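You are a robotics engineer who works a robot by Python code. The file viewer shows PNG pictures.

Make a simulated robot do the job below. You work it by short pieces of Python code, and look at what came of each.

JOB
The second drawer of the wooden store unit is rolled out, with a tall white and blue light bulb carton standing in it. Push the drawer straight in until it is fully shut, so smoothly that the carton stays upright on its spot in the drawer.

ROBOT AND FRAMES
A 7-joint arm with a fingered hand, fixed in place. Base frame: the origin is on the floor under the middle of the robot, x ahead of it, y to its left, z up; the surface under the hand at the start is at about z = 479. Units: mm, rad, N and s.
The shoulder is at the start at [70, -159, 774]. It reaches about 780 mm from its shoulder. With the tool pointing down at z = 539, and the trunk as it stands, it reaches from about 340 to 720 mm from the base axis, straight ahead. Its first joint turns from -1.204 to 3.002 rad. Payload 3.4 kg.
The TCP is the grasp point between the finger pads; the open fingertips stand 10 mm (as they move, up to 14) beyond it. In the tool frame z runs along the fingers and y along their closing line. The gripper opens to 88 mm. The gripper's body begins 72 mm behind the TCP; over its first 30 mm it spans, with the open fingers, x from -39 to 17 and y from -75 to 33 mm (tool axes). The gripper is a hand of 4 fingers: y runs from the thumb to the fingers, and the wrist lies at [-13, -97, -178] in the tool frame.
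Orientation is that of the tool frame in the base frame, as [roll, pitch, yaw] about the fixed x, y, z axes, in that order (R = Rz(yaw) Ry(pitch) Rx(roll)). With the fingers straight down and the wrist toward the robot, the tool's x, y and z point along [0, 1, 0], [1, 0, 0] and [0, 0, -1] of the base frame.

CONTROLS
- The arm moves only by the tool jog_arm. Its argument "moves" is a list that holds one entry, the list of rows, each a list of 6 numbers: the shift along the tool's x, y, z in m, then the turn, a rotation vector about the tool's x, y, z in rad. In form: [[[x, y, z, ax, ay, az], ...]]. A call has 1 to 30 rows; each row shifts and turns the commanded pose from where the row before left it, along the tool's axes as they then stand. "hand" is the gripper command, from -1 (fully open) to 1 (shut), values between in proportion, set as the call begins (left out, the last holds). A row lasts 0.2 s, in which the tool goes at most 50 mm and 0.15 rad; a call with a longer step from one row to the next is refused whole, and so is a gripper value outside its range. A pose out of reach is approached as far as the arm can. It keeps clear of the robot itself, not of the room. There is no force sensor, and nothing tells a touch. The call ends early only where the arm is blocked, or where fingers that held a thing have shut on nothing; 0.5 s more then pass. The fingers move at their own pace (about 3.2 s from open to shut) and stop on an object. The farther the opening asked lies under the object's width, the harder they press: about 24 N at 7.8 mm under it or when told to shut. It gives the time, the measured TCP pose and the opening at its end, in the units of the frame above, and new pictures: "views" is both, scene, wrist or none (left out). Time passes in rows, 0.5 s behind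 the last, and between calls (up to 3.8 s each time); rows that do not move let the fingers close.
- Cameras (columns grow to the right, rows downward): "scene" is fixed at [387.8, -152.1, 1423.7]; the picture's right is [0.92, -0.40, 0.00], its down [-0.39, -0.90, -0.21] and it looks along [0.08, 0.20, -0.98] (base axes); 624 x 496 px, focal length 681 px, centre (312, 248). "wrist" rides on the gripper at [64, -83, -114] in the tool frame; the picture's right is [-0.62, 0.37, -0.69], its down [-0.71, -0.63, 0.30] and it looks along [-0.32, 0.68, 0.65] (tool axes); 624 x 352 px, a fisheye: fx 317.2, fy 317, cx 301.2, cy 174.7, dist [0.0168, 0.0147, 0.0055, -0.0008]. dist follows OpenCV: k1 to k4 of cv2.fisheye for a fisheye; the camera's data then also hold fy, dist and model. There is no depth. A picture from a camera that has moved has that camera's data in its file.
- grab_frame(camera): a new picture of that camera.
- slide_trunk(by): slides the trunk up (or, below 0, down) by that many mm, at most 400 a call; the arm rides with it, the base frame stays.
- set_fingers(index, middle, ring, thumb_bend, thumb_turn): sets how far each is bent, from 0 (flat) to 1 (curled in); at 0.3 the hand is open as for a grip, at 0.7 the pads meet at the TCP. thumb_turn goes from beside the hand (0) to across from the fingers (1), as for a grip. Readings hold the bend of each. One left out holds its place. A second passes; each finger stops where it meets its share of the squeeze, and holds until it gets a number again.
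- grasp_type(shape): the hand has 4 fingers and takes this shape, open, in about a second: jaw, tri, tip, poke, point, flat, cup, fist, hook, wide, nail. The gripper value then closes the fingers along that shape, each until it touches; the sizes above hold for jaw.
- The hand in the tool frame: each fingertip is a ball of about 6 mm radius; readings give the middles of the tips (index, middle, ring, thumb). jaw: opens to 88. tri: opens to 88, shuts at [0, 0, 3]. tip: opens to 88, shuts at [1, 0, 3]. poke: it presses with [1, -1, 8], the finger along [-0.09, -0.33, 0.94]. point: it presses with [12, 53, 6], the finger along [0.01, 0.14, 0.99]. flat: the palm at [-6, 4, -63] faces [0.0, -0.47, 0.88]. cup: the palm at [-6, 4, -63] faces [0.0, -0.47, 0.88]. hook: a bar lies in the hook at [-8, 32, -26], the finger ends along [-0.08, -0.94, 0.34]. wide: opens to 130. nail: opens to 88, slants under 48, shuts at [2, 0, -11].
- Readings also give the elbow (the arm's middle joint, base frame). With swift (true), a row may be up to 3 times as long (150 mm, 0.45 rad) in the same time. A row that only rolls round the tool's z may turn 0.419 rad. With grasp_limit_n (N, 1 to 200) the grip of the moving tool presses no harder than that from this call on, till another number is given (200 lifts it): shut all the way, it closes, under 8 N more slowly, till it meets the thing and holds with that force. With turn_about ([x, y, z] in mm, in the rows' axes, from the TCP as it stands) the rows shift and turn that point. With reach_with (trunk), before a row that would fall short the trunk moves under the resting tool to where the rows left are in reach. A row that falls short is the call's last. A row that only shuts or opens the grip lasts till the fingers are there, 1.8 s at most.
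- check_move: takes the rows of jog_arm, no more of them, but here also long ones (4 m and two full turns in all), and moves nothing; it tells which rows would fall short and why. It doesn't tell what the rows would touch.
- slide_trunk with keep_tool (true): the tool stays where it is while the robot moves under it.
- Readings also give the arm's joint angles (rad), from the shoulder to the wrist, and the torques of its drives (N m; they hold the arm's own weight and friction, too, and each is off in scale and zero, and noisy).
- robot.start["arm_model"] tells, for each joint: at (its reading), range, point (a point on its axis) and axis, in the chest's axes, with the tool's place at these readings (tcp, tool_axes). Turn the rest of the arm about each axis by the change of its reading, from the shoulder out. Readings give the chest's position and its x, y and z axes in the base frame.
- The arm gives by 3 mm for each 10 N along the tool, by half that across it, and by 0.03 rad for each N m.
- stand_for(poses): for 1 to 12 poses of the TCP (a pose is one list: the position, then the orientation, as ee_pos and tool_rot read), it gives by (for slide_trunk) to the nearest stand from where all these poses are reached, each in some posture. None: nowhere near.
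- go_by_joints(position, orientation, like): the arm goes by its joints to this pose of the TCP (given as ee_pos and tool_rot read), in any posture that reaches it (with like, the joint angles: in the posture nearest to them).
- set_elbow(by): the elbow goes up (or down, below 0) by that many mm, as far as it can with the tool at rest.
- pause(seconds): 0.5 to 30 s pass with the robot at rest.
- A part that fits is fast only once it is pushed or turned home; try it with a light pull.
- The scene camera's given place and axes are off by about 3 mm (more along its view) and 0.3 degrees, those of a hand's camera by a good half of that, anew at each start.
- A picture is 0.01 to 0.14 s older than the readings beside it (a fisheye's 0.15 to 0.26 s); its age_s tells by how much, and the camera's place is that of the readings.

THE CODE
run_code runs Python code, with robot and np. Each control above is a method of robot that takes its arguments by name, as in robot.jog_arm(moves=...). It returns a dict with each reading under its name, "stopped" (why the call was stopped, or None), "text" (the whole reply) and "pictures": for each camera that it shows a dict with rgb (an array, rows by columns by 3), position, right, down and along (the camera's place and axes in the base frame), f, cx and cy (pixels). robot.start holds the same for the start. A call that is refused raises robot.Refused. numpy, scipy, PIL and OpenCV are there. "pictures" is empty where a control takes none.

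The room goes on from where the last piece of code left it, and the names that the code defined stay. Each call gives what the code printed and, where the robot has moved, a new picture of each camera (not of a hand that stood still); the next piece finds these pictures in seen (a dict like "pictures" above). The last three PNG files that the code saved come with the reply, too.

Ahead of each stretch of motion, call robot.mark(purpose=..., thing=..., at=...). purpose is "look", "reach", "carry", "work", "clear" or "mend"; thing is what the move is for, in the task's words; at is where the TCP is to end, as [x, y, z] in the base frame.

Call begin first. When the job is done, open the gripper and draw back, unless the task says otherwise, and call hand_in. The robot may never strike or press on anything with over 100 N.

Request:
begin()

```text
The code runs in /workdir/runs/start0.
t: 0.0
ee_pos: [378.9, 113.2, 723.1]
tool_rot: [3.142, -0.001, 1.57]
finger_gap: 87.6
shape: jaw
bend: [0.3, 0.3, 0.3, 0.3, 0.97]
fingertips: [[5.0, 48.7, 2.2], [-9.9, 50.0, 3.0], [-23.2, 49.6, 0.4], [-0.1, -50.0, 1.2]]
joint angles: [2.396, 0.183, 1.34, 1.991, 1.655, 1.319, -1.363]
joint torques: [7.61, 3.04, 4.31, -2.77, -0.47, 0.02, 0.16]
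elbow: [265.9, -182.5, 973.1]
trunk travel left (down, up): [-397.0, 443.0]
chest position: [1.3, 0.0, 773.9]
chest axes: [[1.0, 0.0002, -0.0004], [-0.0002, 1.0, 0.0005], [0.0004, -0.0005, 1.0]]
at 0 s; pictures: scene, wrist
```

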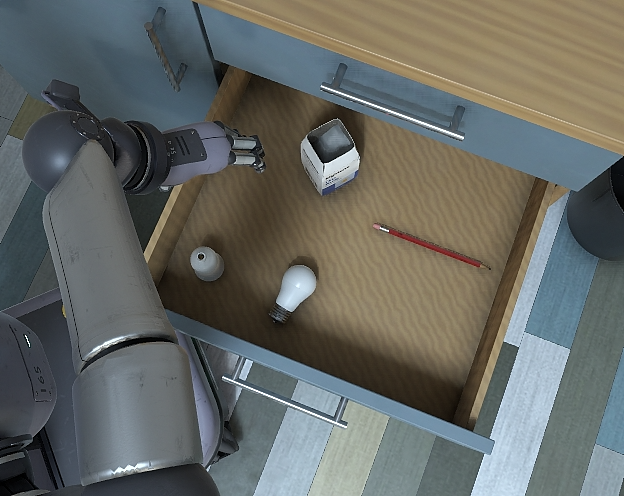

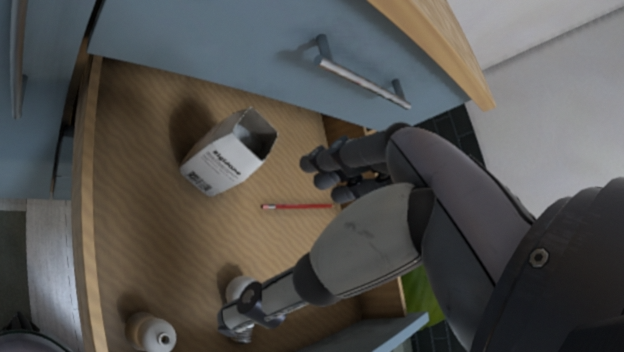

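```python
import numpy as np, cv2
from PIL import Image
s=robot.start
print(s.keys())
for k,v in s.items():
    if k!='pictures': print(k,v)
for c,p in s['pictures'].items():
    print(c,{k:v for k,v in p.items() if k!='rgb'})
    Image.fromarray(p['rgb']).resize((p['rgb'].shape[1]*2,p['rgb'].shape[0]*2),Image.LANCZOS).save(f'{c}0.png')
```

```text
dict_keys(['stopped', 'text', 't', 'ee_pos', 'tool_rot', 'finger_gap', 'shape', 'bend', 'fingertips', 'joint angles', 'joint torques', 'elbow', 'trunk travel left (down, up)', 'chest position', 'chest axes', 'pictures', 'arm_model'])
stopped None
text t: 0.0
ee_pos: [378.9, 113.2, 723.1]
tool_rot: [3.142, -0.001, 1.57]
finger_gap: 87.6
shape: jaw
bend: [0.3, 0.3, 0.3, 0.3, 0.97]
fingertips: [[5.0, 48.7, 2.2], [-9.9, 50.0, 3.0], [-23.2, 49.6, 0.4], [-0.1, -50.0, 1.2]]
joint angles: [2.396, 0.183, 1.34, 1.991, 1.655, 1.319, -1.363]
joint torques: [7.61, 3.04, 4.31, -2.77, -0.47, 0.02, 0.16]
elbow: [265.9, -182.5, 973.1]
trunk travel left (down, up): [-397.0, 443.0]
chest position: [1.3, 0.0, 773.9]
chest axes: [[1.0, 0.0002, -0.0004], [-0.0002, 1.0, 0.0005], [0.0004, -0.0005, 1.0]]
t 0.0
ee_pos [378.9, 113.2, 723.1]
tool_rot [3.142, -0.001, 1.57]
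finger_gap 87.6
shape jaw
bend [0.3, 0.3, 0.3, 0.3, 0.97]
fingertips [[5.0, 48.7, 2.2], [-9.9, 50.0, 3.0], [-23.2, 49.6, 0.4], [-0.1, -50.0, 1.2]]
joint angles [2.396, 0.183, 1.34, 1.991, 1.655, 1.319, -1.363]
joint torques [7.61, 3.04, 4.31, -2.77, -0.47, 0.02, 0.16]
elbow [265.9, -182.5, 973.1]
trunk travel left (down, up) [-397.0, 443.0]
chest position [1.3, 0.0, 773.9]
chest axes [[1.0, 0.0002, -0.0004], [-0.0002, 1.0, 0.0005], [0.0004, -0.0005, 1.0]]
arm_model {'at': [2.39634, 0.18274, 1.34006, 1.99229, 1.65457, 1.31947, -1.36345], 'range': [[-1.15192, 2.96706], [-0.40143, 2.56563], [-2.56563, 2.56563], [0.03491, 2.51327], [-2.86234, 2.86234], [-2.00713, 2.00713], [-3.00197, 3.00197]], 'point': [[69.7, -91.8, 0.3], [69.7, -158.4, 0.4], [125.6, -173.7, 61.0], [264.4, -181.8, 201.9], [284.2, -86.7, 190.6], [282.2, 101.7, 127.2], [315.4, 101.7, 83.3]], 'axis': [[0.0, -1.0, 0.0005], [0.7351, -0.0003, -0.6779], [0.6666, -0.1814, 0.723], [-0.6875, 0.2251, 0.6904], [-0.0099, 0.9477, -0.3189], [-0.7812, -0.2065, -0.5892], [0.6022, 0.0, -0.7984]], 'slides': [False, False, False, False, False, False, False], 'tcp': [379.2, 114.2, -50.6], 'tool_axes': [[-0.0005, 1.0, -0.0004], [1.0, 0.0005, 0.0005], [0.0005, -0.0004, -1.0]]}
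scene {'position': array([ 387.8, -152.1, 1423.7]), 'right': array([ 0.9183, -0.3958,  0.    ]), 'down': array([-0.3867, -0.8973, -0.2128]), 'along': array([ 0.0842,  0.1954, -0.9771]), 'f': 681.4, 'cx': 312.0, 'cy': 248.0, 'age_s': 0.074}
wrist {'position': array([295.4, 179.1, 836.6]), 'right': array([ 0.3708, -0.62  ,  0.6914]), 'down': array([-0.6282, -0.7159, -0.305 ]), 'along': array([ 0.684 , -0.3212, -0.6549]), 'f': 317.2, 'cx': 301.2, 'cy': 174.7, 'fy': 317.0, 'dist': array([ 0.0168,  0.0147,  0.0055, -0.0008]), 'model': 'fisheye', 'age_s': 0.178}
at 0 s; pictures: scene0.png, wrist0.png
```

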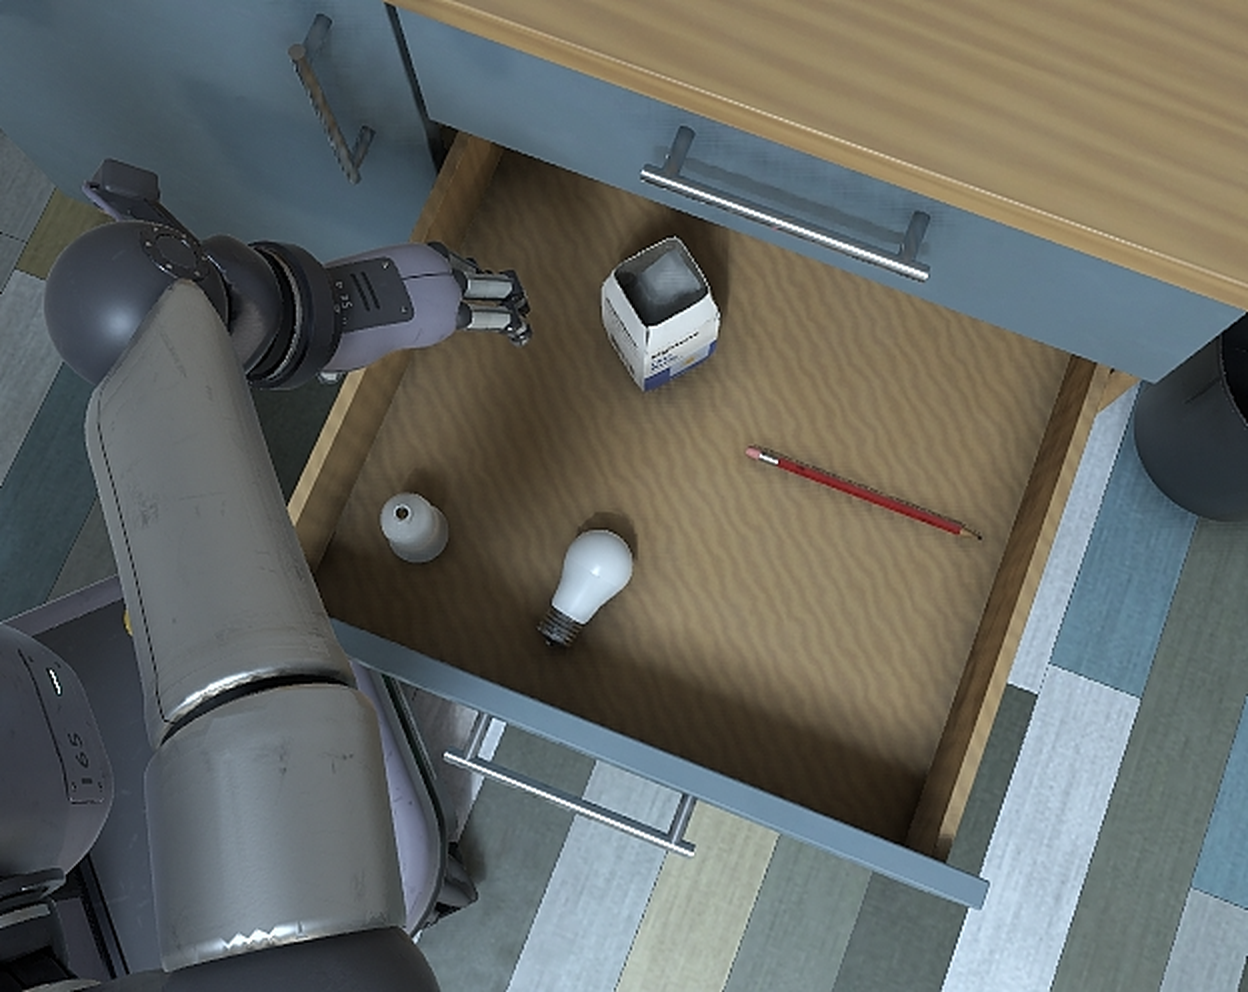

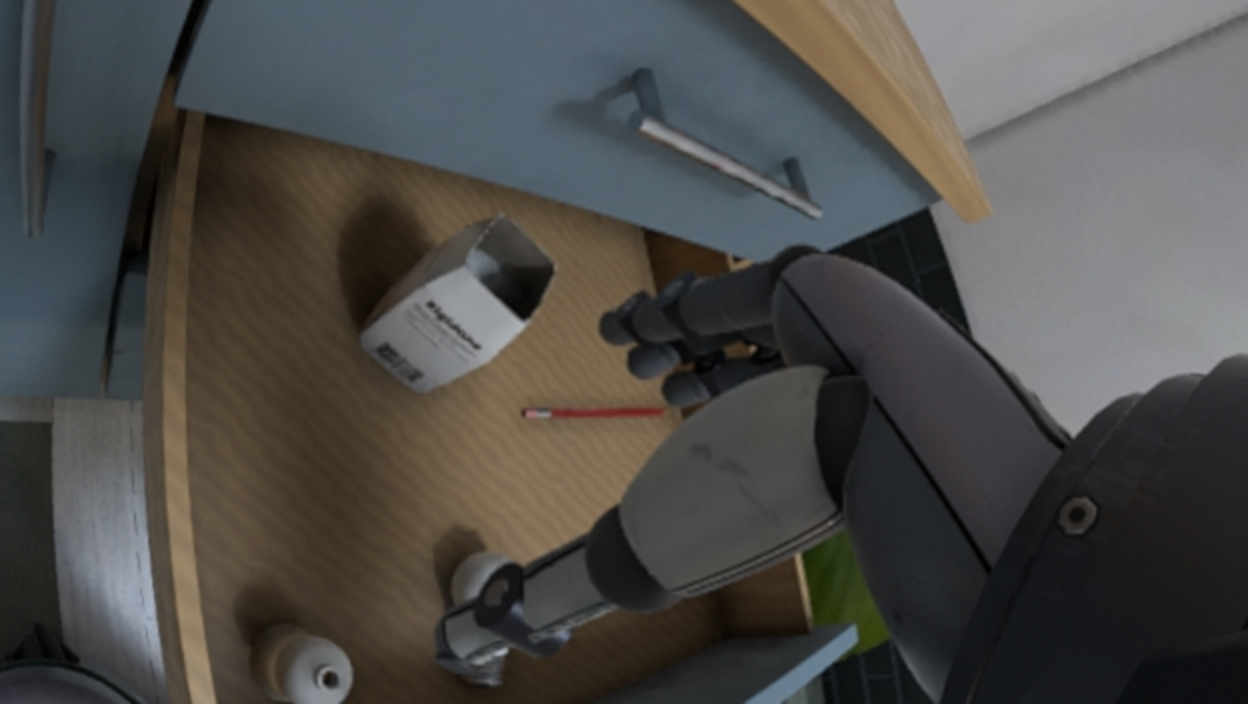

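```python
P0=s['pictures']
def crop(p,x0,y0,x1,y1,k,name,grid=20):
    im=Image.fromarray(p['rgb']).crop((x0,y0,x1,y1)).resize(((x1-x0)*k,(y1-y0)*k),Image.BICUBIC)
    a=np.array(im).copy()
    for x in range((x0//grid+1)*grid,x1,grid):
        X=int((x-x0+0.5)*k); cv2.line(a,(X,0),(X,8),(255,255,0),1); cv2.putText(a,str(x),(X-12,20),0,0.4,(255,255,0),1)
        for y in range((y0//grid+1)*grid,y1,grid):
            Y=int((y-y0+0.5)*k); cv2.circle(a,(X,Y),1,(255,255,0),-1)
    for y in range((y0//grid+1)*grid,y1,grid):
        Y=int((y-y0+0.5)*k); cv2.line(a,(0,Y),(8,Y),(255,255,0),1); cv2.putText(a,str(y),(10,Y+4),0,0.4,(255,255,0),1)
    Image.fromarray(a).save(name)
crop(P0['scene'],300,40,624,240,4,'a.png')
crop(P0['scene'],140,280,520,470,4,'b.png')
crop(P0['wrist'],280,0,520,352,4,'c.png')
```

```text
at 0 s; pictures: a.png, b.png, c.png
```

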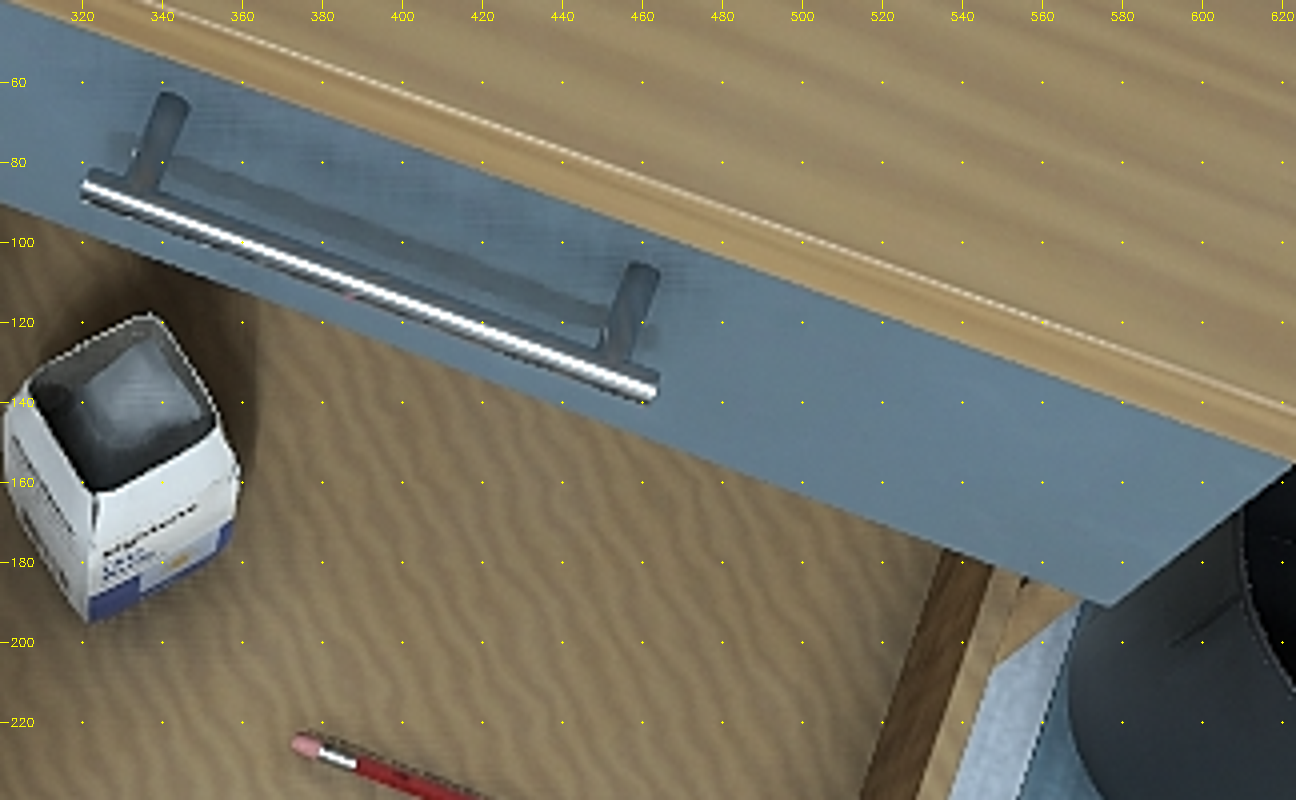

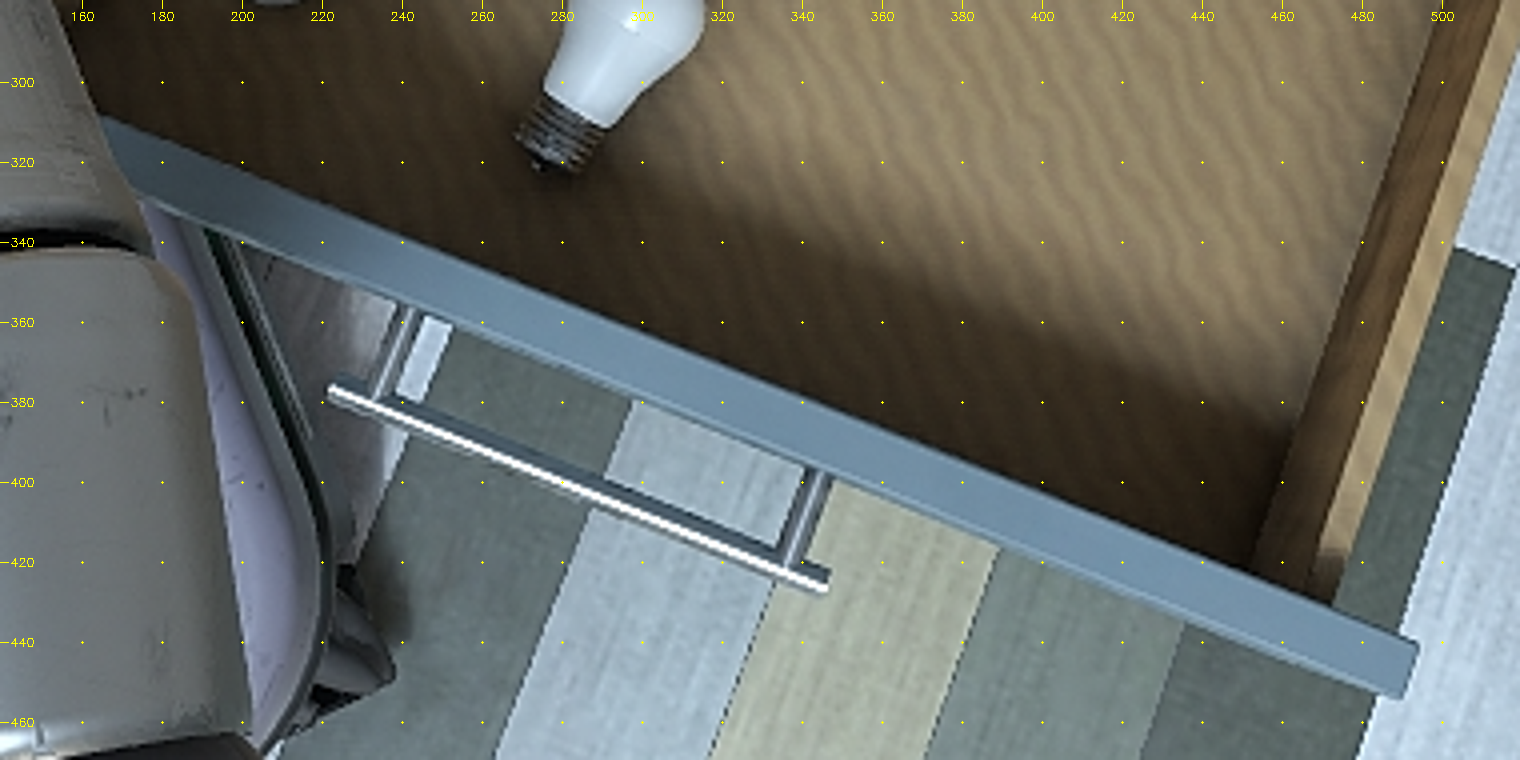

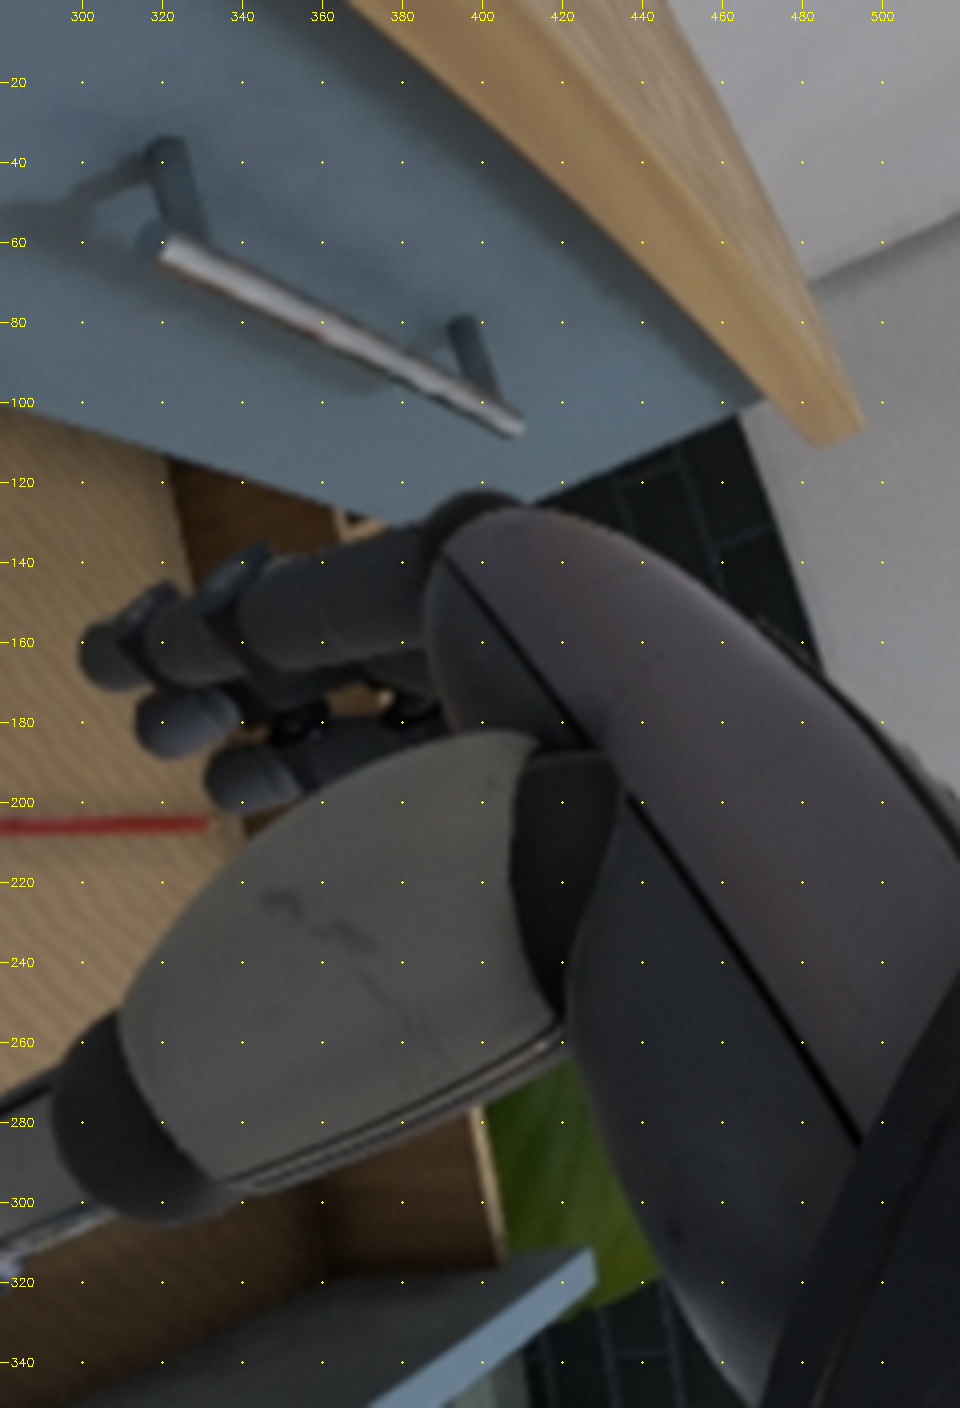

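```python
def ray(p,u,v):
    if p.get('model')=='fisheye':
        K=np.array([[p['f'],0,p['cx']],[0,p['fy'],p['cy']],[0,0,1.]])
        x,y=cv2.fisheye.undistortPoints(np.array([[[u,v]]],float),K,np.array(p['dist'],float))[0,0]
    else:
        x,y=(u-p['cx'])/p['f'],(v-p['cy'])/p['f']
    d=x*np.array(p['right'])+y*np.array(p['down'])+np.array(p['along'])
    return np.array(p['position'],float),d/np.linalg.norm(d)
def proj(p,X):
    d=np.array(X,float)-p['position']; c=np.array([d@p['right'],d@p['down'],d@p['along']])
    if p.get('model')=='fisheye':
        r=np.hypot(c[0],c[1]); th=np.arctan2(r,c[2]); k=p['dist']
        td=th*(1+k[0]*th**2+k[1]*th**4+k[2]*th**6+k[3]*th**8)
        return np.array([p['cx']+p['f']*td*c[0]/r,p['cy']+p['fy']*td*c[1]/r])
    return np.array([p['cx']+p['f']*c[0]/c[2],p['cy']+p['f']*c[1]/c[2]])
def tri(*obs):
    A=np.zeros((3,3));b=np.zeros(3);rs=[ray(*o) for o in obs]
    for o,d in rs:
        M=np.eye(3)-np.outer(d,d);A+=M;b+=M@o
    X=np.linalg.solve(A,b)
    return X,[np.linalg.norm(np.cross(X-o,d)) for o,d in rs]
def atz(p,u,v,z):
    o,d=ray(p,u,v);return o+d*(z-o[2])/d[2]
np.set_printoptions(precision=3,suppress=True)
S,W=P0['scene'],P0['wrist']
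pts={'h1 left end':((321,85.5),(318,60)),'h1 right end':((463,136.5),(408.5,106)),
'h1 left post':((343,65),(320.5,37)),'h1 right post':((460.5,107.5),(394.5,80.5)),
'd1 BL':((214.5,60),(87,52)),
'd2 TR inner':((494,441),(426.5,311.5)),'d2 TR outer':((490,454),(428.5,320)),
'eraser':((372.5,225),(261,206.5)),'bottle top':((200.5,256),(163.5,339)),
'carton top near':((323,162.5),(263,160)),'carton top left':((306.5,135),(233,131)),'carton top far':((337.5,118),(251,107)),'carton top right':((354,146),(277.5,132)),'carton bot near':((322,195),(210,196))}
X={}
for k,(a,b) in pts.items():
    X[k],e=tri((S,*a),(W,*b));print(k,X[k],np.round(e,1))
crop(S,130,0,380,300,4,'a.png')
crop(W,0,0,300,352,4,'c.png')
```

```text
h1 left end [532.659 158.28  710.692] [0.7 0.7]
h1 right end [652.507  39.309 711.175] [1.2 1.2]
h1 left post [565.814 171.609 710.043] [0.8 0.8]
h1 right post [666.1    72.362 709.247] [0.8 0.8]
d1 BL [441.053 295.162 602.087] [0.3 0.3]
d2 TR inner [ 563.519 -284.091  592.631] [0.5 0.5]
d2 TR outer [ 552.267 -295.239  593.787] [0.7 0.7]
eraser [561.861  33.461 477.295] [0.5 0.5]
bottle top [324.043  71.566 545.508] [0.5 0.5]
carton top near [515.635 109.424 598.362] [0.5 0.5]
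carton top left [511.438 152.658 597.733] [0.1 0.1]
carton top far [557.215 157.725 596.504] [0.9 0.9]
carton top right [561.69  115.115 597.283] [0.3 0.3]
carton bot near [513.157 103.016 476.688] [0.8 0.8]
at 0 s; pictures: a.png, c.png
```

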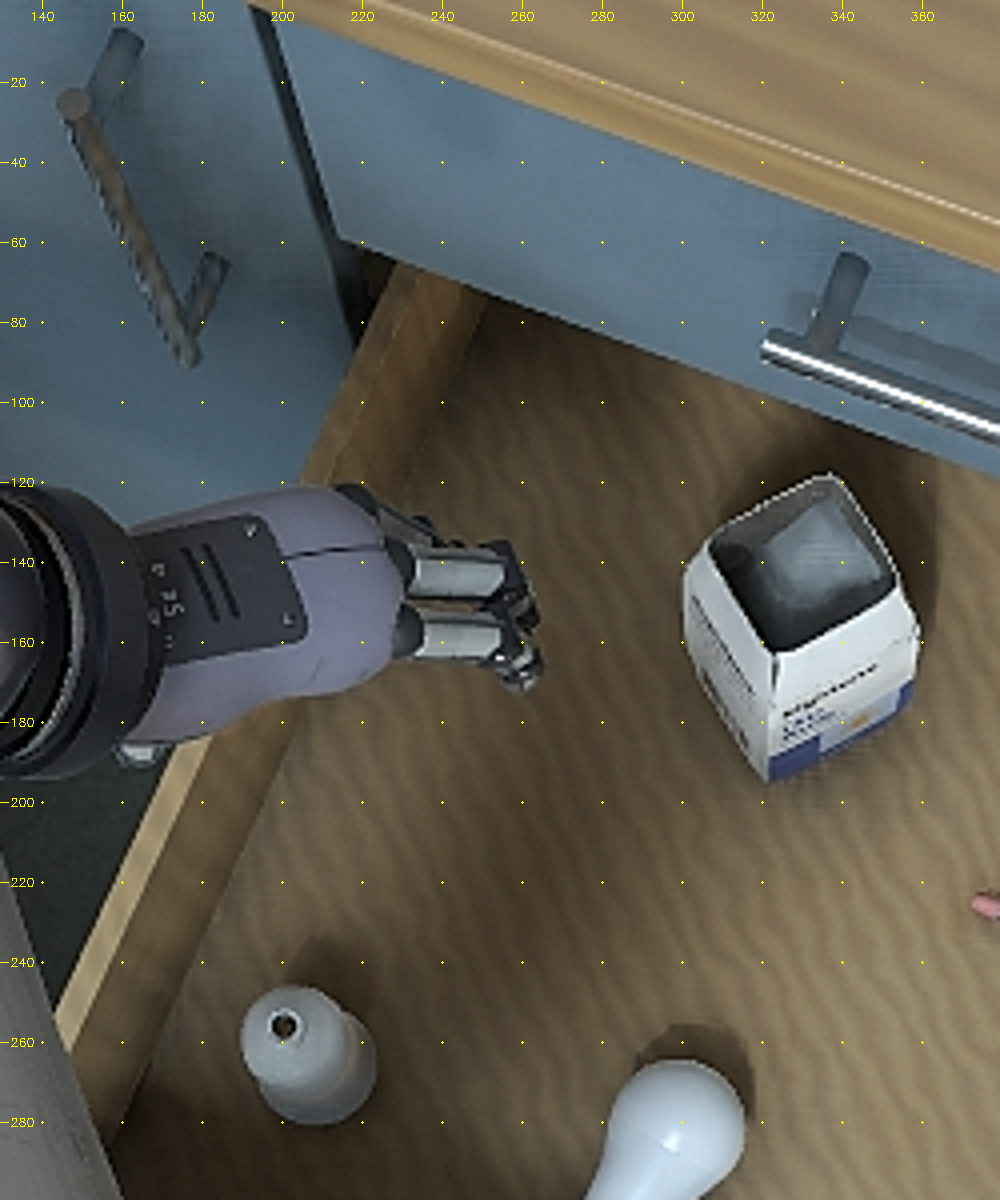

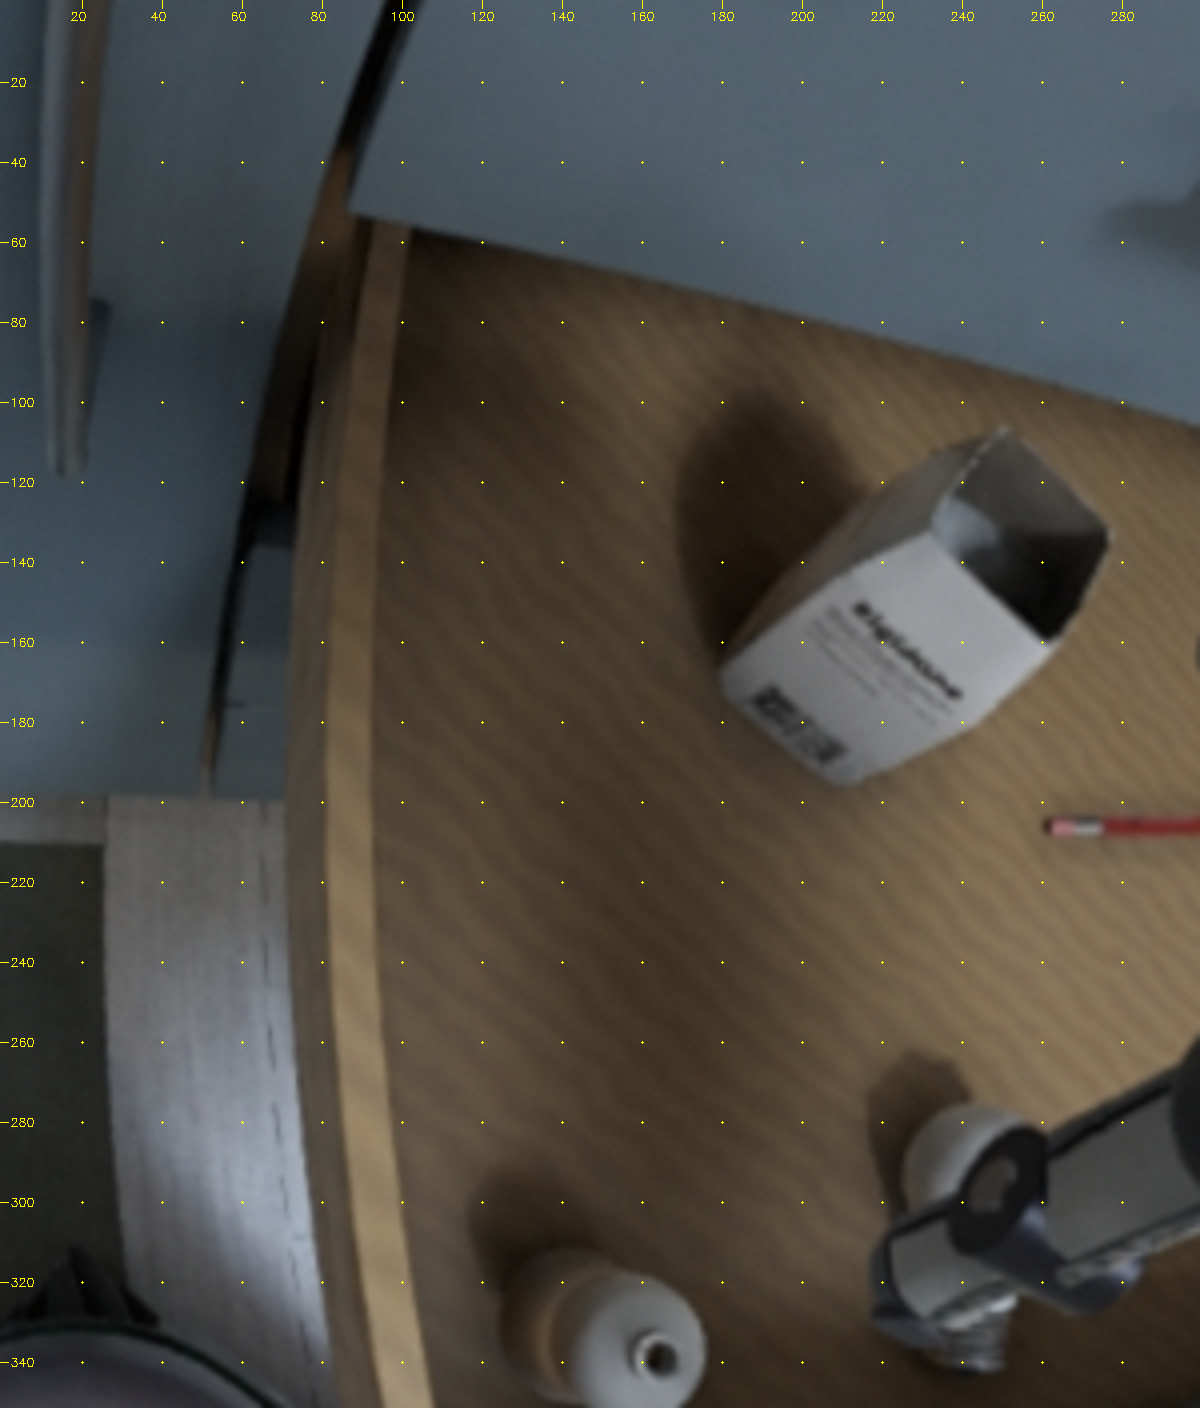

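```python
BL=atz(S,214.5,60,602); BR=atz(S,577,191,602)
print(BL,BR,np.linalg.norm(BR-BL), np.degrees(np.arctan2(*(BR-BL)[[1,0]])))
a=atz(S,165,308.5,593);b=atz(S,494,441,593);print(a,b,np.degrees(np.arctan2(*(b-a)[[1,0]])))
a=atz(S,175,328.5,593);b=atz(S,490,454,593);print(a,b,np.degrees(np.arctan2(*(b-a)[[1,0]])))
ang=np.radians(-44.8)
t=np.array([np.cos(ang),np.sin(ang),0]);n=np.array([-t[1],t[0],0]);ez=np.array([0,0,1.])
def D(X): return np.array([X@t,X@n,X[2]])
def B(a,b,z): return a*t+b*n+z*ez
for k in X: print(k,D(X[k]))
print('BL,BR',D(BL),D(BR))
for z in (470,480,490,500,510,520):
    a=atz(S,222,375.5,z);b=atz(S,346.5,425,z);print(z,D(a),D(b),np.linalg.norm(a-b))
print('shoulder',D(np.array([70,-159,774])))
print('door handle', D(tri((S,177,89),(W,16,117))[0]), tri((S,177,89),(W,16,117))[1])
for z in (800,820,840,860):
    print(z,D(atz(S,340,41,z)),D(atz(S,620,141,z)),D(atz(W,495,106,z)),D(atz(W,485,111,z)))
```

```text
[441.03  294.903 602.   ] [793.536 -52.283 602.   ] 494.77171115795886 -44.564436443282666
[264.161  15.64  593.   ] [ 563.927 -283.802  593.   ] -44.96903050218035
[266.694 -12.049 593.   ] [ 553.056 -295.09   593.   ] -44.66589716755197
h1 left end [266.43  487.64  710.692]
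h1 right end [435.301 487.671 711.175]
h1 left post [280.564 520.461 710.043]
h1 right post [421.657 520.703 709.247]
d1 BL [104.977 520.22  602.087]
d2 TR inner [600.037 195.492 592.631]
d2 TR outer [599.908 179.653 593.787]
eraser [375.102 419.649 477.295]
bottle top [179.503 279.112 545.508]
carton top near [288.776 440.978 598.362]
carton top left [255.333 468.698 597.733]
carton top far [284.245 504.55  596.504]
carton top right [317.445 477.468 597.283]
carton bot near [291.533 434.686 476.688]
BL,BR [105.143 520.02  602.   ] [599.911 522.054 602.   ]
470 [256.793 146.096 470.   ] [439.745 147.183 470.   ] 182.95559074792303
480 [258.109 146.297 480.   ] [439.143 147.373 480.   ] 181.03721399687004
490 [259.426 146.499 490.   ] [438.542 147.564 490.   ] 179.11883724581708
500 [260.742 146.701 500.   ] [437.94  147.754 500.   ] 177.2004604947641
510 [262.059 146.902 510.   ] [437.338 147.944 510.   ] 175.28208374371107
520 [263.375 147.104 520.   ] [436.736 148.134 520.   ] 173.36370699265814
shoulder [161.707 -63.497 774.   ]
door handle [ 48.359 490.855 525.96 ] [np.float64(1.2899569020621873), np.float64(1.2899569020621842)]
800 [280.894 499.737 800.   ] [571.671 499.944 800.   ] [559.542 481.555 800.   ] [408.167 434.28  800.   ]
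820 [284.147 489.014 820.   ] [565.6   489.214 820.   ] [299.359 401.598 820.   ] [230.703 380.156 820.   ]
840 [287.4  478.29 840.  ] [559.529 478.484 840.   ] [ 39.176 321.64  840.   ] [ 53.238 326.032 840.   ]
860 [290.653 467.567 860.   ] [553.458 467.754 860.   ] [-221.007  241.683  860.   ] [-124.226  271.908  860.   ]
at 0 s; pictures: none, as the robot has not moved
```

```python
from scipy.spatial.transform import Rotation as Rot, Slerp
from scipy.interpolate import CubicSpline
from scipy.ndimage import map_coordinates, gaussian_filter
# subpixel lower edge of top drawer in both cameras
def edge(p,Xs,half=6):
    im=p['rgb'].astype(float); g=gaussian_filter(im[...,2]-im[...,0],0.6); out=[]
    for Xp in Xs:
        u,v=proj(p,Xp); vs=np.arange(v-half,v+half,0.1)
        pr=map_coordinates(g,[vs,np.full_like(vs,u)],order=1)
        m=(pr[:15].mean()+pr[-15:].mean())/2; i=np.argmin(abs(pr-m)); out.append((u,vs[i]))
    return out
Xs=[B(a,520.5,602) for a in (130,170,210,250,290,330,370,420,470)]
eS,eW=edge(S,Xs),edge(W,Xs)
def plane(p,e):
    ds=np.array([ray(p,*q)[1] for q in e]); nn=np.linalg.svd(ds)[2][-1]; return nn,nn@p['position']
nW,cW=plane(W,eW)
for q in eS:
    o,d=ray(S,*q); print(D(o+d*(cW-nW@o)/(nW@d)))
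def Rtool(tilt):
    a=np.radians(tilt); z=n*np.cos(a)-ez*np.sin(a); y=n*np.sin(a)+ez*np.cos(a); return np.column_stack([np.cross(y,z),y,z])
def rows_from(p0,R0,poses):
    rows=[];p,R=np.array(p0,float),R0
    for q,Q in poses:
        rows.append([*(R.T@(q-p)/1000),*Rot.from_matrix(R.T@Q).as_rotvec()]);p,R=q,Q
    return [[float(x) for x in r] for r in rows]
p0=np.array(s['ee_pos']);R0=Rot.from_euler('xyz',s['tool_rot']).as_matrix()
tip=np.array([-9.9,50,3.])
for tilt in (40,45,55):
    R1=Rtool(tilt); p1=B(352,165,574)-R1@tip; p2=B(352,517,574)-R1@tip
    print(tilt,p1,p2,Rot.from_matrix(R1).as_euler('xyz'))
    print(robot.stand_for(poses=[[*map(float,p),*map(float,Rot.from_matrix(R1).as_euler('xyz'))] for p in (p1,(p1+p2)/2,p2)])['text'])
    Rm=Slerp([0,1],Rot.from_matrix([R0,R1]))(0.5).as_matrix()
    r=robot.check_move(moves=[rows_from(p0,R0,[(B(370,130,670),Rm),(p1,R1),(p2,R1)])]);print(r)
```

```text
[128.31 523.15 597.61]
[168.565 523.05  597.527]
[208.434 523.824 596.336]
[248.646 524.015 595.884]
[289.084 523.628 596.165]
[329.131 524.687 594.611]
[369.494 524.878 594.158]
[420.039 524.829 593.956]
[470.596 525.356 593.024]
40 [ 334.743 -148.412  537.626] [582.774 101.357 537.626] [2.269 0.    2.36 ]
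by: 0.0
{'stopped': None, 'text': 'would fall short: row 1, 2, 3 (row 1: joint 4 at its end (1 is at the shoulder); short by 173.0 mm and 0.349 rad; another posture of the arm reaches the last pose; with reach_with the robot looks for a place from which the rows are in reach)\nfingertips at the last pose, as now bent (base frame): [[603.0, 129.0, 574.0], [614.0, 120.0, 574.0], [622.0, 109.0, 576.0], [561.0, 80.0, 499.0]]', 'would fall short': 'row 1, 2, 3 (row 1: joint 4 at its end (1 is at the shoulder); short by 173.0 mm and 0.349 rad; another posture of the arm reaches the last pose; with reach_with the robot looks for a place from which the rows are in reach)', 'fingertips at the last pose, as now bent (base frame)': [[603.0, 129.0, 574.0], [614.0, 120.0, 574.0], [622.0, 109.0, 576.0], [561.0, 80.0, 499.0]], 'pictures': {}}
45 [ 332.601 -150.569  540.766] [580.633  99.2   540.766] [2.356 0.    2.36 ]
by: 0.0
{'stopped': None, 'text': 'would fall short: row 1, 2, 3 (row 1: joint 4 at its end (1 is at the shoulder); short by 169.0 mm and 0.332 rad; another posture of the arm reaches the last pose; with reach_with the robot looks for a place from which the rows are in reach)\nfingertips at the last pose, as now bent (base frame): [[603.0, 129.0, 574.0], [614.0, 120.0, 574.0], [622.0, 109.0, 576.0], [557.0, 75.0, 505.0]]', 'would fall short': 'row 1, 2, 3 (row 1: joint 4 at its end (1 is at the shoulder); short by 169.0 mm and 0.332 rad; another posture of the arm reaches the last pose; with reach_with the robot looks for a place from which the rows are in reach)', 'fingertips at the last pose, as now bent (base frame)': [[603.0, 129.0, 574.0], [614.0, 120.0, 574.0], [622.0, 109.0, 576.0], [557.0, 75.0, 505.0]], 'pictures': {}}
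55 [ 328.936 -154.259  547.779] [576.967  95.509 547.779] [2.531 0.    2.36 ]
by: 0.0
{'stopped': None, 'text': 'would fall short: row 1, 2, 3 (row 1: joint 4 at its end (1 is at the shoulder); short by 161.0 mm and 0.279 rad; another posture of the arm reaches the last pose; with reach_with the robot looks for a place from which the rows are in reach)\nfingertips at the last pose, as now bent (base frame): [[603.0, 129.0, 574.0], [614.0, 120.0, 574.0], [623.0, 109.0, 577.0], [549.0, 68.0, 519.0]]', 'would fall short': 'row 1, 2, 3 (row 1: joint 4 at its end (1 is at the shoulder); short by 161.0 mm and 0.279 rad; another posture of the arm reaches the last pose; with reach_with the robot looks for a place from which the rows are in reach)', 'fingertips at the last pose, as now bent (base frame)': [[603.0, 129.0, 574.0], [614.0, 120.0, 574.0], [623.0, 109.0, 577.0], [549.0, 68.0, 519.0]], 'pictures': {}}
at 0 s; pictures: scene, wrist
```

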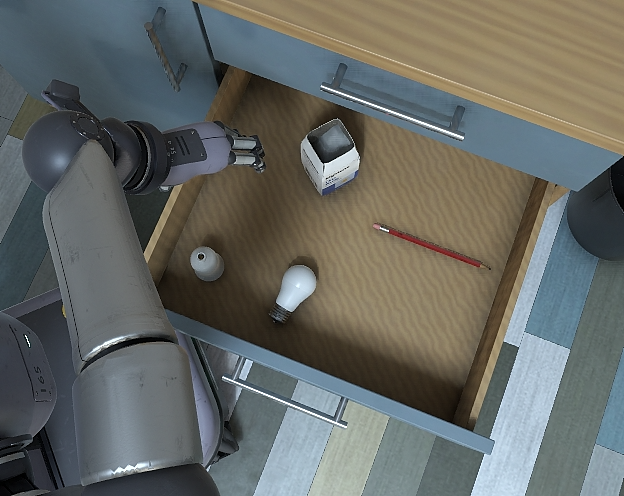

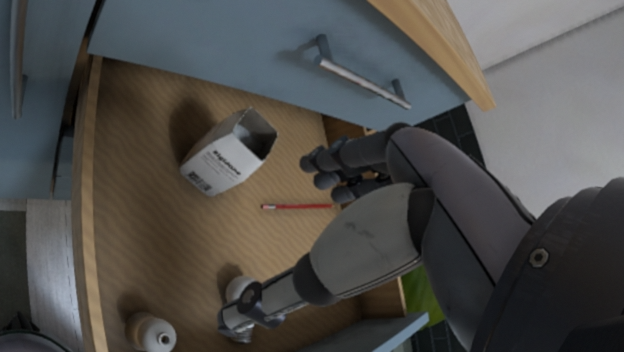

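```python
am=s['arm_model'];q_at=np.array(am['at']);PT=np.array(am['point']);AX=np.array(am['axis']);RG=np.array(am['range'])
AX=AX/np.linalg.norm(AX,axis=1)[:,None]
def fk(q,chest=np.array([1.3,0,773.9])):
    R=np.eye(3);T=np.zeros(3);pts=[];axs=[]
    for i in range(7):
        pts.append(R@PT[i]+T);axs.append(R@AX[i])
        Ri=Rot.from_rotvec(AX[i]*(q[i]-q_at[i])).as_matrix()
        T=R@(PT[i]-Ri@PT[i])+T;R=R@Ri
    return R@np.array(am['tcp'])+T+chest,R@np.array(am['tool_axes']).T,np.array(pts)+chest,np.array(axs)
p,R,pts_,axs=fk(q_at);print(p,pts_)
for q4 in (1.99,2.2,2.3,2.4,2.513):
    q=q_at.copy();q[3]=q4;_,_,pp,_=fk(q);print(q4,np.linalg.norm(pp[5]-pp[1]))
sh=pts_[1];wr=np.array([-13,-97,-178.])
for tilt in (30,35,40,45,55):
    R1=Rtool(tilt)
    print(tilt,[round(np.linalg.norm(B(352,b,574)-R1@tip+R1@wr-sh)) for b in (140,165,200,250,350,517)],B(352,165,574)-R1@tip+R1@wr)
```

```text
[380.5 114.2 723.3] [[  71.   -91.8  774.2]
 [  71.  -158.4  774.3]
 [ 126.9 -173.7  834.9]
 [ 265.7 -181.8  975.8]
 [ 285.5  -86.7  964.5]
 [ 283.5  101.7  901.1]
 [ 316.7  101.7  857.2]]
1.99 359.5212283327472
2.2 310.56051009468246
2.3 286.01524906669505
2.4 260.76070016695087
2.513 231.45109356627805
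30 [307, 306, 307, 317, 356, 464] [ 205.991 -296.516  537.194]
35 [292, 290, 292, 301, 342, 452] [ 204.348 -298.17   557.402]
40 [277, 276, 277, 287, 329, 442] [ 203.952 -298.568  577.736]
45 [263, 261, 263, 274, 318, 435] [ 204.807 -297.708  598.042]
55 [237, 236, 239, 252, 302, 427] [ 210.231 -292.245  637.951]
at 0 s; pictures: none, as the robot has not moved
```

```python
def simik(q,poses):
    out=[]
    for P,Q in poses:
        for it in range(30):
            p,R,pp,ax=fk(q)
            e=np.r_[(P-p)/1000,Rot.from_matrix(Q@R.T).as_rotvec()]
            J=np.vstack([np.cross(ax,(p-pp)/1000).T,ax.T])
            q=q+0.4*J.T@np.linalg.solve(J@J.T+1e-6*np.eye(6),e)
        out.append(q.copy())
    return np.array(out)
thumb=np.array([0,-50,1.])
def approach(tilt,way,N=24,fr=0.8):
    R1=Rtool(tilt)
    Wp=np.array([p0+R0@tip]+[B(*w) for w in way])
    d=np.r_[0,np.cumsum(np.linalg.norm(np.diff(Wp,axis=0),axis=1))];cs=CubicSpline(d/d[-1],Wp,bc_type='natural')
    sl=Slerp([0,1],Rot.from_matrix([R0,R1]));poses=[]
    for i in range(1,N+1):
        u=0.5-0.5*np.cos(np.pi*i/N); v=0.5-0.5*np.cos(np.pi*min(1,i/N/fr))
        Q=sl(v).as_matrix();poses.append((cs(u)-Q@tip,Q))
    return poses
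print(D(p0+R0@tip))
poses=approach(40,[(370,320,738),(432,225,705),(415,163,635),(365,162,575)],N=22,fr=0.75)
R1=Rtool(40)
push=[(B(365,b,575)-R1@tip,R1) for b in np.linspace(200,518,8)]
qs=simik(q_at.copy(),poses+push)
for (P,Q),q in zip(poses+push,qs):
    print(D(P+Q@tip).round(),D(P+Q@thumb).round(),round(np.linalg.norm(P+Q@wr-sh)),q.round(2),fk(q)[2][3].round())
rows=rows_from(p0,R0,poses+push)
print(np.linalg.norm(np.array(rows)[:,:3],axis=1).max(),np.linalg.norm(np.array(rows)[:,3:],axis=1).max())
print(robot.check_move(moves=[rows])['text'])
```

```text
[231.566 375.484 720.07 ]
[234. 375. 721.] [156. 311. 722.] 354 [ 2.4   0.2   1.34  2.01  1.64  1.31 -1.36] [ 265. -186.  976.]
[240. 373. 722.] [164. 308. 721.] 346 [ 2.4   0.23  1.33  2.05  1.61  1.29 -1.36] [ 264. -196.  976.]
[251. 371. 724.] [177. 303. 720.] 333 [ 2.41  0.29  1.31  2.11  1.55  1.26 -1.37] [ 261. -212.  974.]
[266. 367. 727.] [195. 296. 718.] 315 [ 2.41  0.37  1.28  2.18  1.46  1.21 -1.38] [ 257. -235.  971.]
[284. 362. 730.] [218. 288. 715.] 296 [ 2.41  0.48  1.24  2.26  1.35  1.16 -1.4 ] [ 251. -264.  963.]
[306. 355. 734.] [244. 278. 712.] 275 [ 2.41  0.61  1.19  2.34  1.21  1.09 -1.43] [ 242. -298.  949.]
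[329. 345. 737.] [273. 267. 707.] 257 [ 2.4   0.78  1.13  2.42  1.05  1.01 -1.5 ] [ 227. -336.  926.]
[353. 332. 738.] [303. 253. 701.] 242 [ 2.38  0.97  1.05  2.47  0.9   0.9  -1.6 ] [ 205. -375.  894.]
[376. 315. 738.] [334. 235. 692.] 234 [ 2.37  1.18  0.97  2.5   0.78  0.75 -1.76] [ 172. -409.  854.]
[398. 292. 734.] [363. 214. 681.] 234 [ 2.36  1.41  0.88  2.5   0.75  0.57 -2.  ] [ 130. -431.  808.]
[416. 266. 726.] [387. 190. 667.] 241 [ 2.35  1.64  0.83  2.48  0.93  0.4  -2.41] [  86. -439.  762.]
[428. 239. 713.] [405. 165. 649.] 253 [ 2.19  1.8   0.9   2.43  1.43  0.26 -3.08] [  47. -436.  735.]
[434. 213. 696.] [416. 142. 627.] 266 [ 2.29  1.98  0.77  2.38  2.02  0.33 -3.83] [  14. -423.  698.]
[432. 190. 675.] [418. 121. 603.] 277 [ 2.39  2.18  0.66  2.34  2.15  0.5  -4.13] [ -12. -398.  652.]
[425. 173. 654.] [413. 106. 580.] 286 [ 2.41  2.33  0.63  2.3   2.2   0.63 -4.3 ] [ -31. -374.  625.]
[414. 162. 633.] [404.  97. 558.] 289 [ 2.4   2.42  0.6   2.29  2.22  0.7  -4.41] [ -47. -355.  612.]
[402. 159. 616.] [392.  93. 541.] 288 [ 2.37  2.48  0.57  2.29  2.21  0.72 -4.48] [ -59. -342.  606.]
[390. 159. 602.] [380.  93. 526.] 286 [ 2.35  2.53  0.53  2.3   2.19  0.72 -4.53] [ -68. -332.  602.]
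[379. 160. 590.] [369.  94. 515.] 285 [ 2.34  2.56  0.49  2.31  2.18  0.72 -4.57] [ -74. -324.  599.]
[371. 161. 582.] [361.  95. 506.] 284 [ 2.33  2.58  0.47  2.31  2.17  0.72 -4.6 ] [ -79. -318.  598.]
[367. 162. 577.] [357.  96. 501.] 284 [ 2.32  2.6   0.45  2.31  2.16  0.72 -4.62] [ -81. -314.  597.]
[365. 162. 575.] [355.  96. 500.] 284 [ 2.32  2.6   0.44  2.31  2.16  0.72 -4.63] [ -82. -313.  596.]
[365. 200. 575.] [355. 134. 500.] 286 [ 2.43  2.52  0.29  2.3   2.07  0.58 -4.55] [ -52. -329.  588.]
[365. 245. 575.] [355. 180. 500.] 294 [ 2.62  2.41  0.08  2.27  1.95  0.41 -4.42] [  -7. -348.  582.]
[365. 291. 575.] [355. 225. 500.] 308 [ 2.87  2.3  -0.19  2.21  1.79  0.24 -4.22] [  46. -363.  583.]
[365. 336. 575.] [355. 270. 500.] 329 [ 3.14  2.3  -0.45  2.13  1.38  0.15 -3.78] [  97. -359.  579.]
[365. 382. 575.] [355. 316. 500.] 354 [ 3.25  2.51 -0.47  2.02  1.18  0.29 -3.69] [ 122. -314.  545.]
[365. 427. 575.] [355. 361. 500.] 383 [ 3.37  2.66 -0.52  1.89  1.09  0.34 -3.67] [ 152. -276.  532.]
[365. 473. 575.] [355. 407. 500.] 414 [ 3.49  2.78 -0.56  1.73  1.05  0.35 -3.68] [ 184. -242.  531.]
[365. 518. 575.] [355. 452. 500.] 449 [ 3.61  2.89 -0.62  1.55  1.06  0.33 -3.72] [ 216. -212.  539.]
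0.0454285714285715 0.11010096937635151
would fall short: row 25, 26, 27, 28, 29, 30 (row 25: joint 1 at its end (1 is at the shoulder); short by 9.0 mm and 0.0 rad; another posture of the arm reaches the last pose; with reach_with the robot looks for a place from which the rows are in reach)
fingertips at the last pose, as now bent (base frame): [[613.0, 121.0, 575.0], [624.0, 112.0, 575.0], [632.0, 101.0, 577.0], [571.0, 72.0, 500.0]]
at 0 s; pictures: scene, wrist
```

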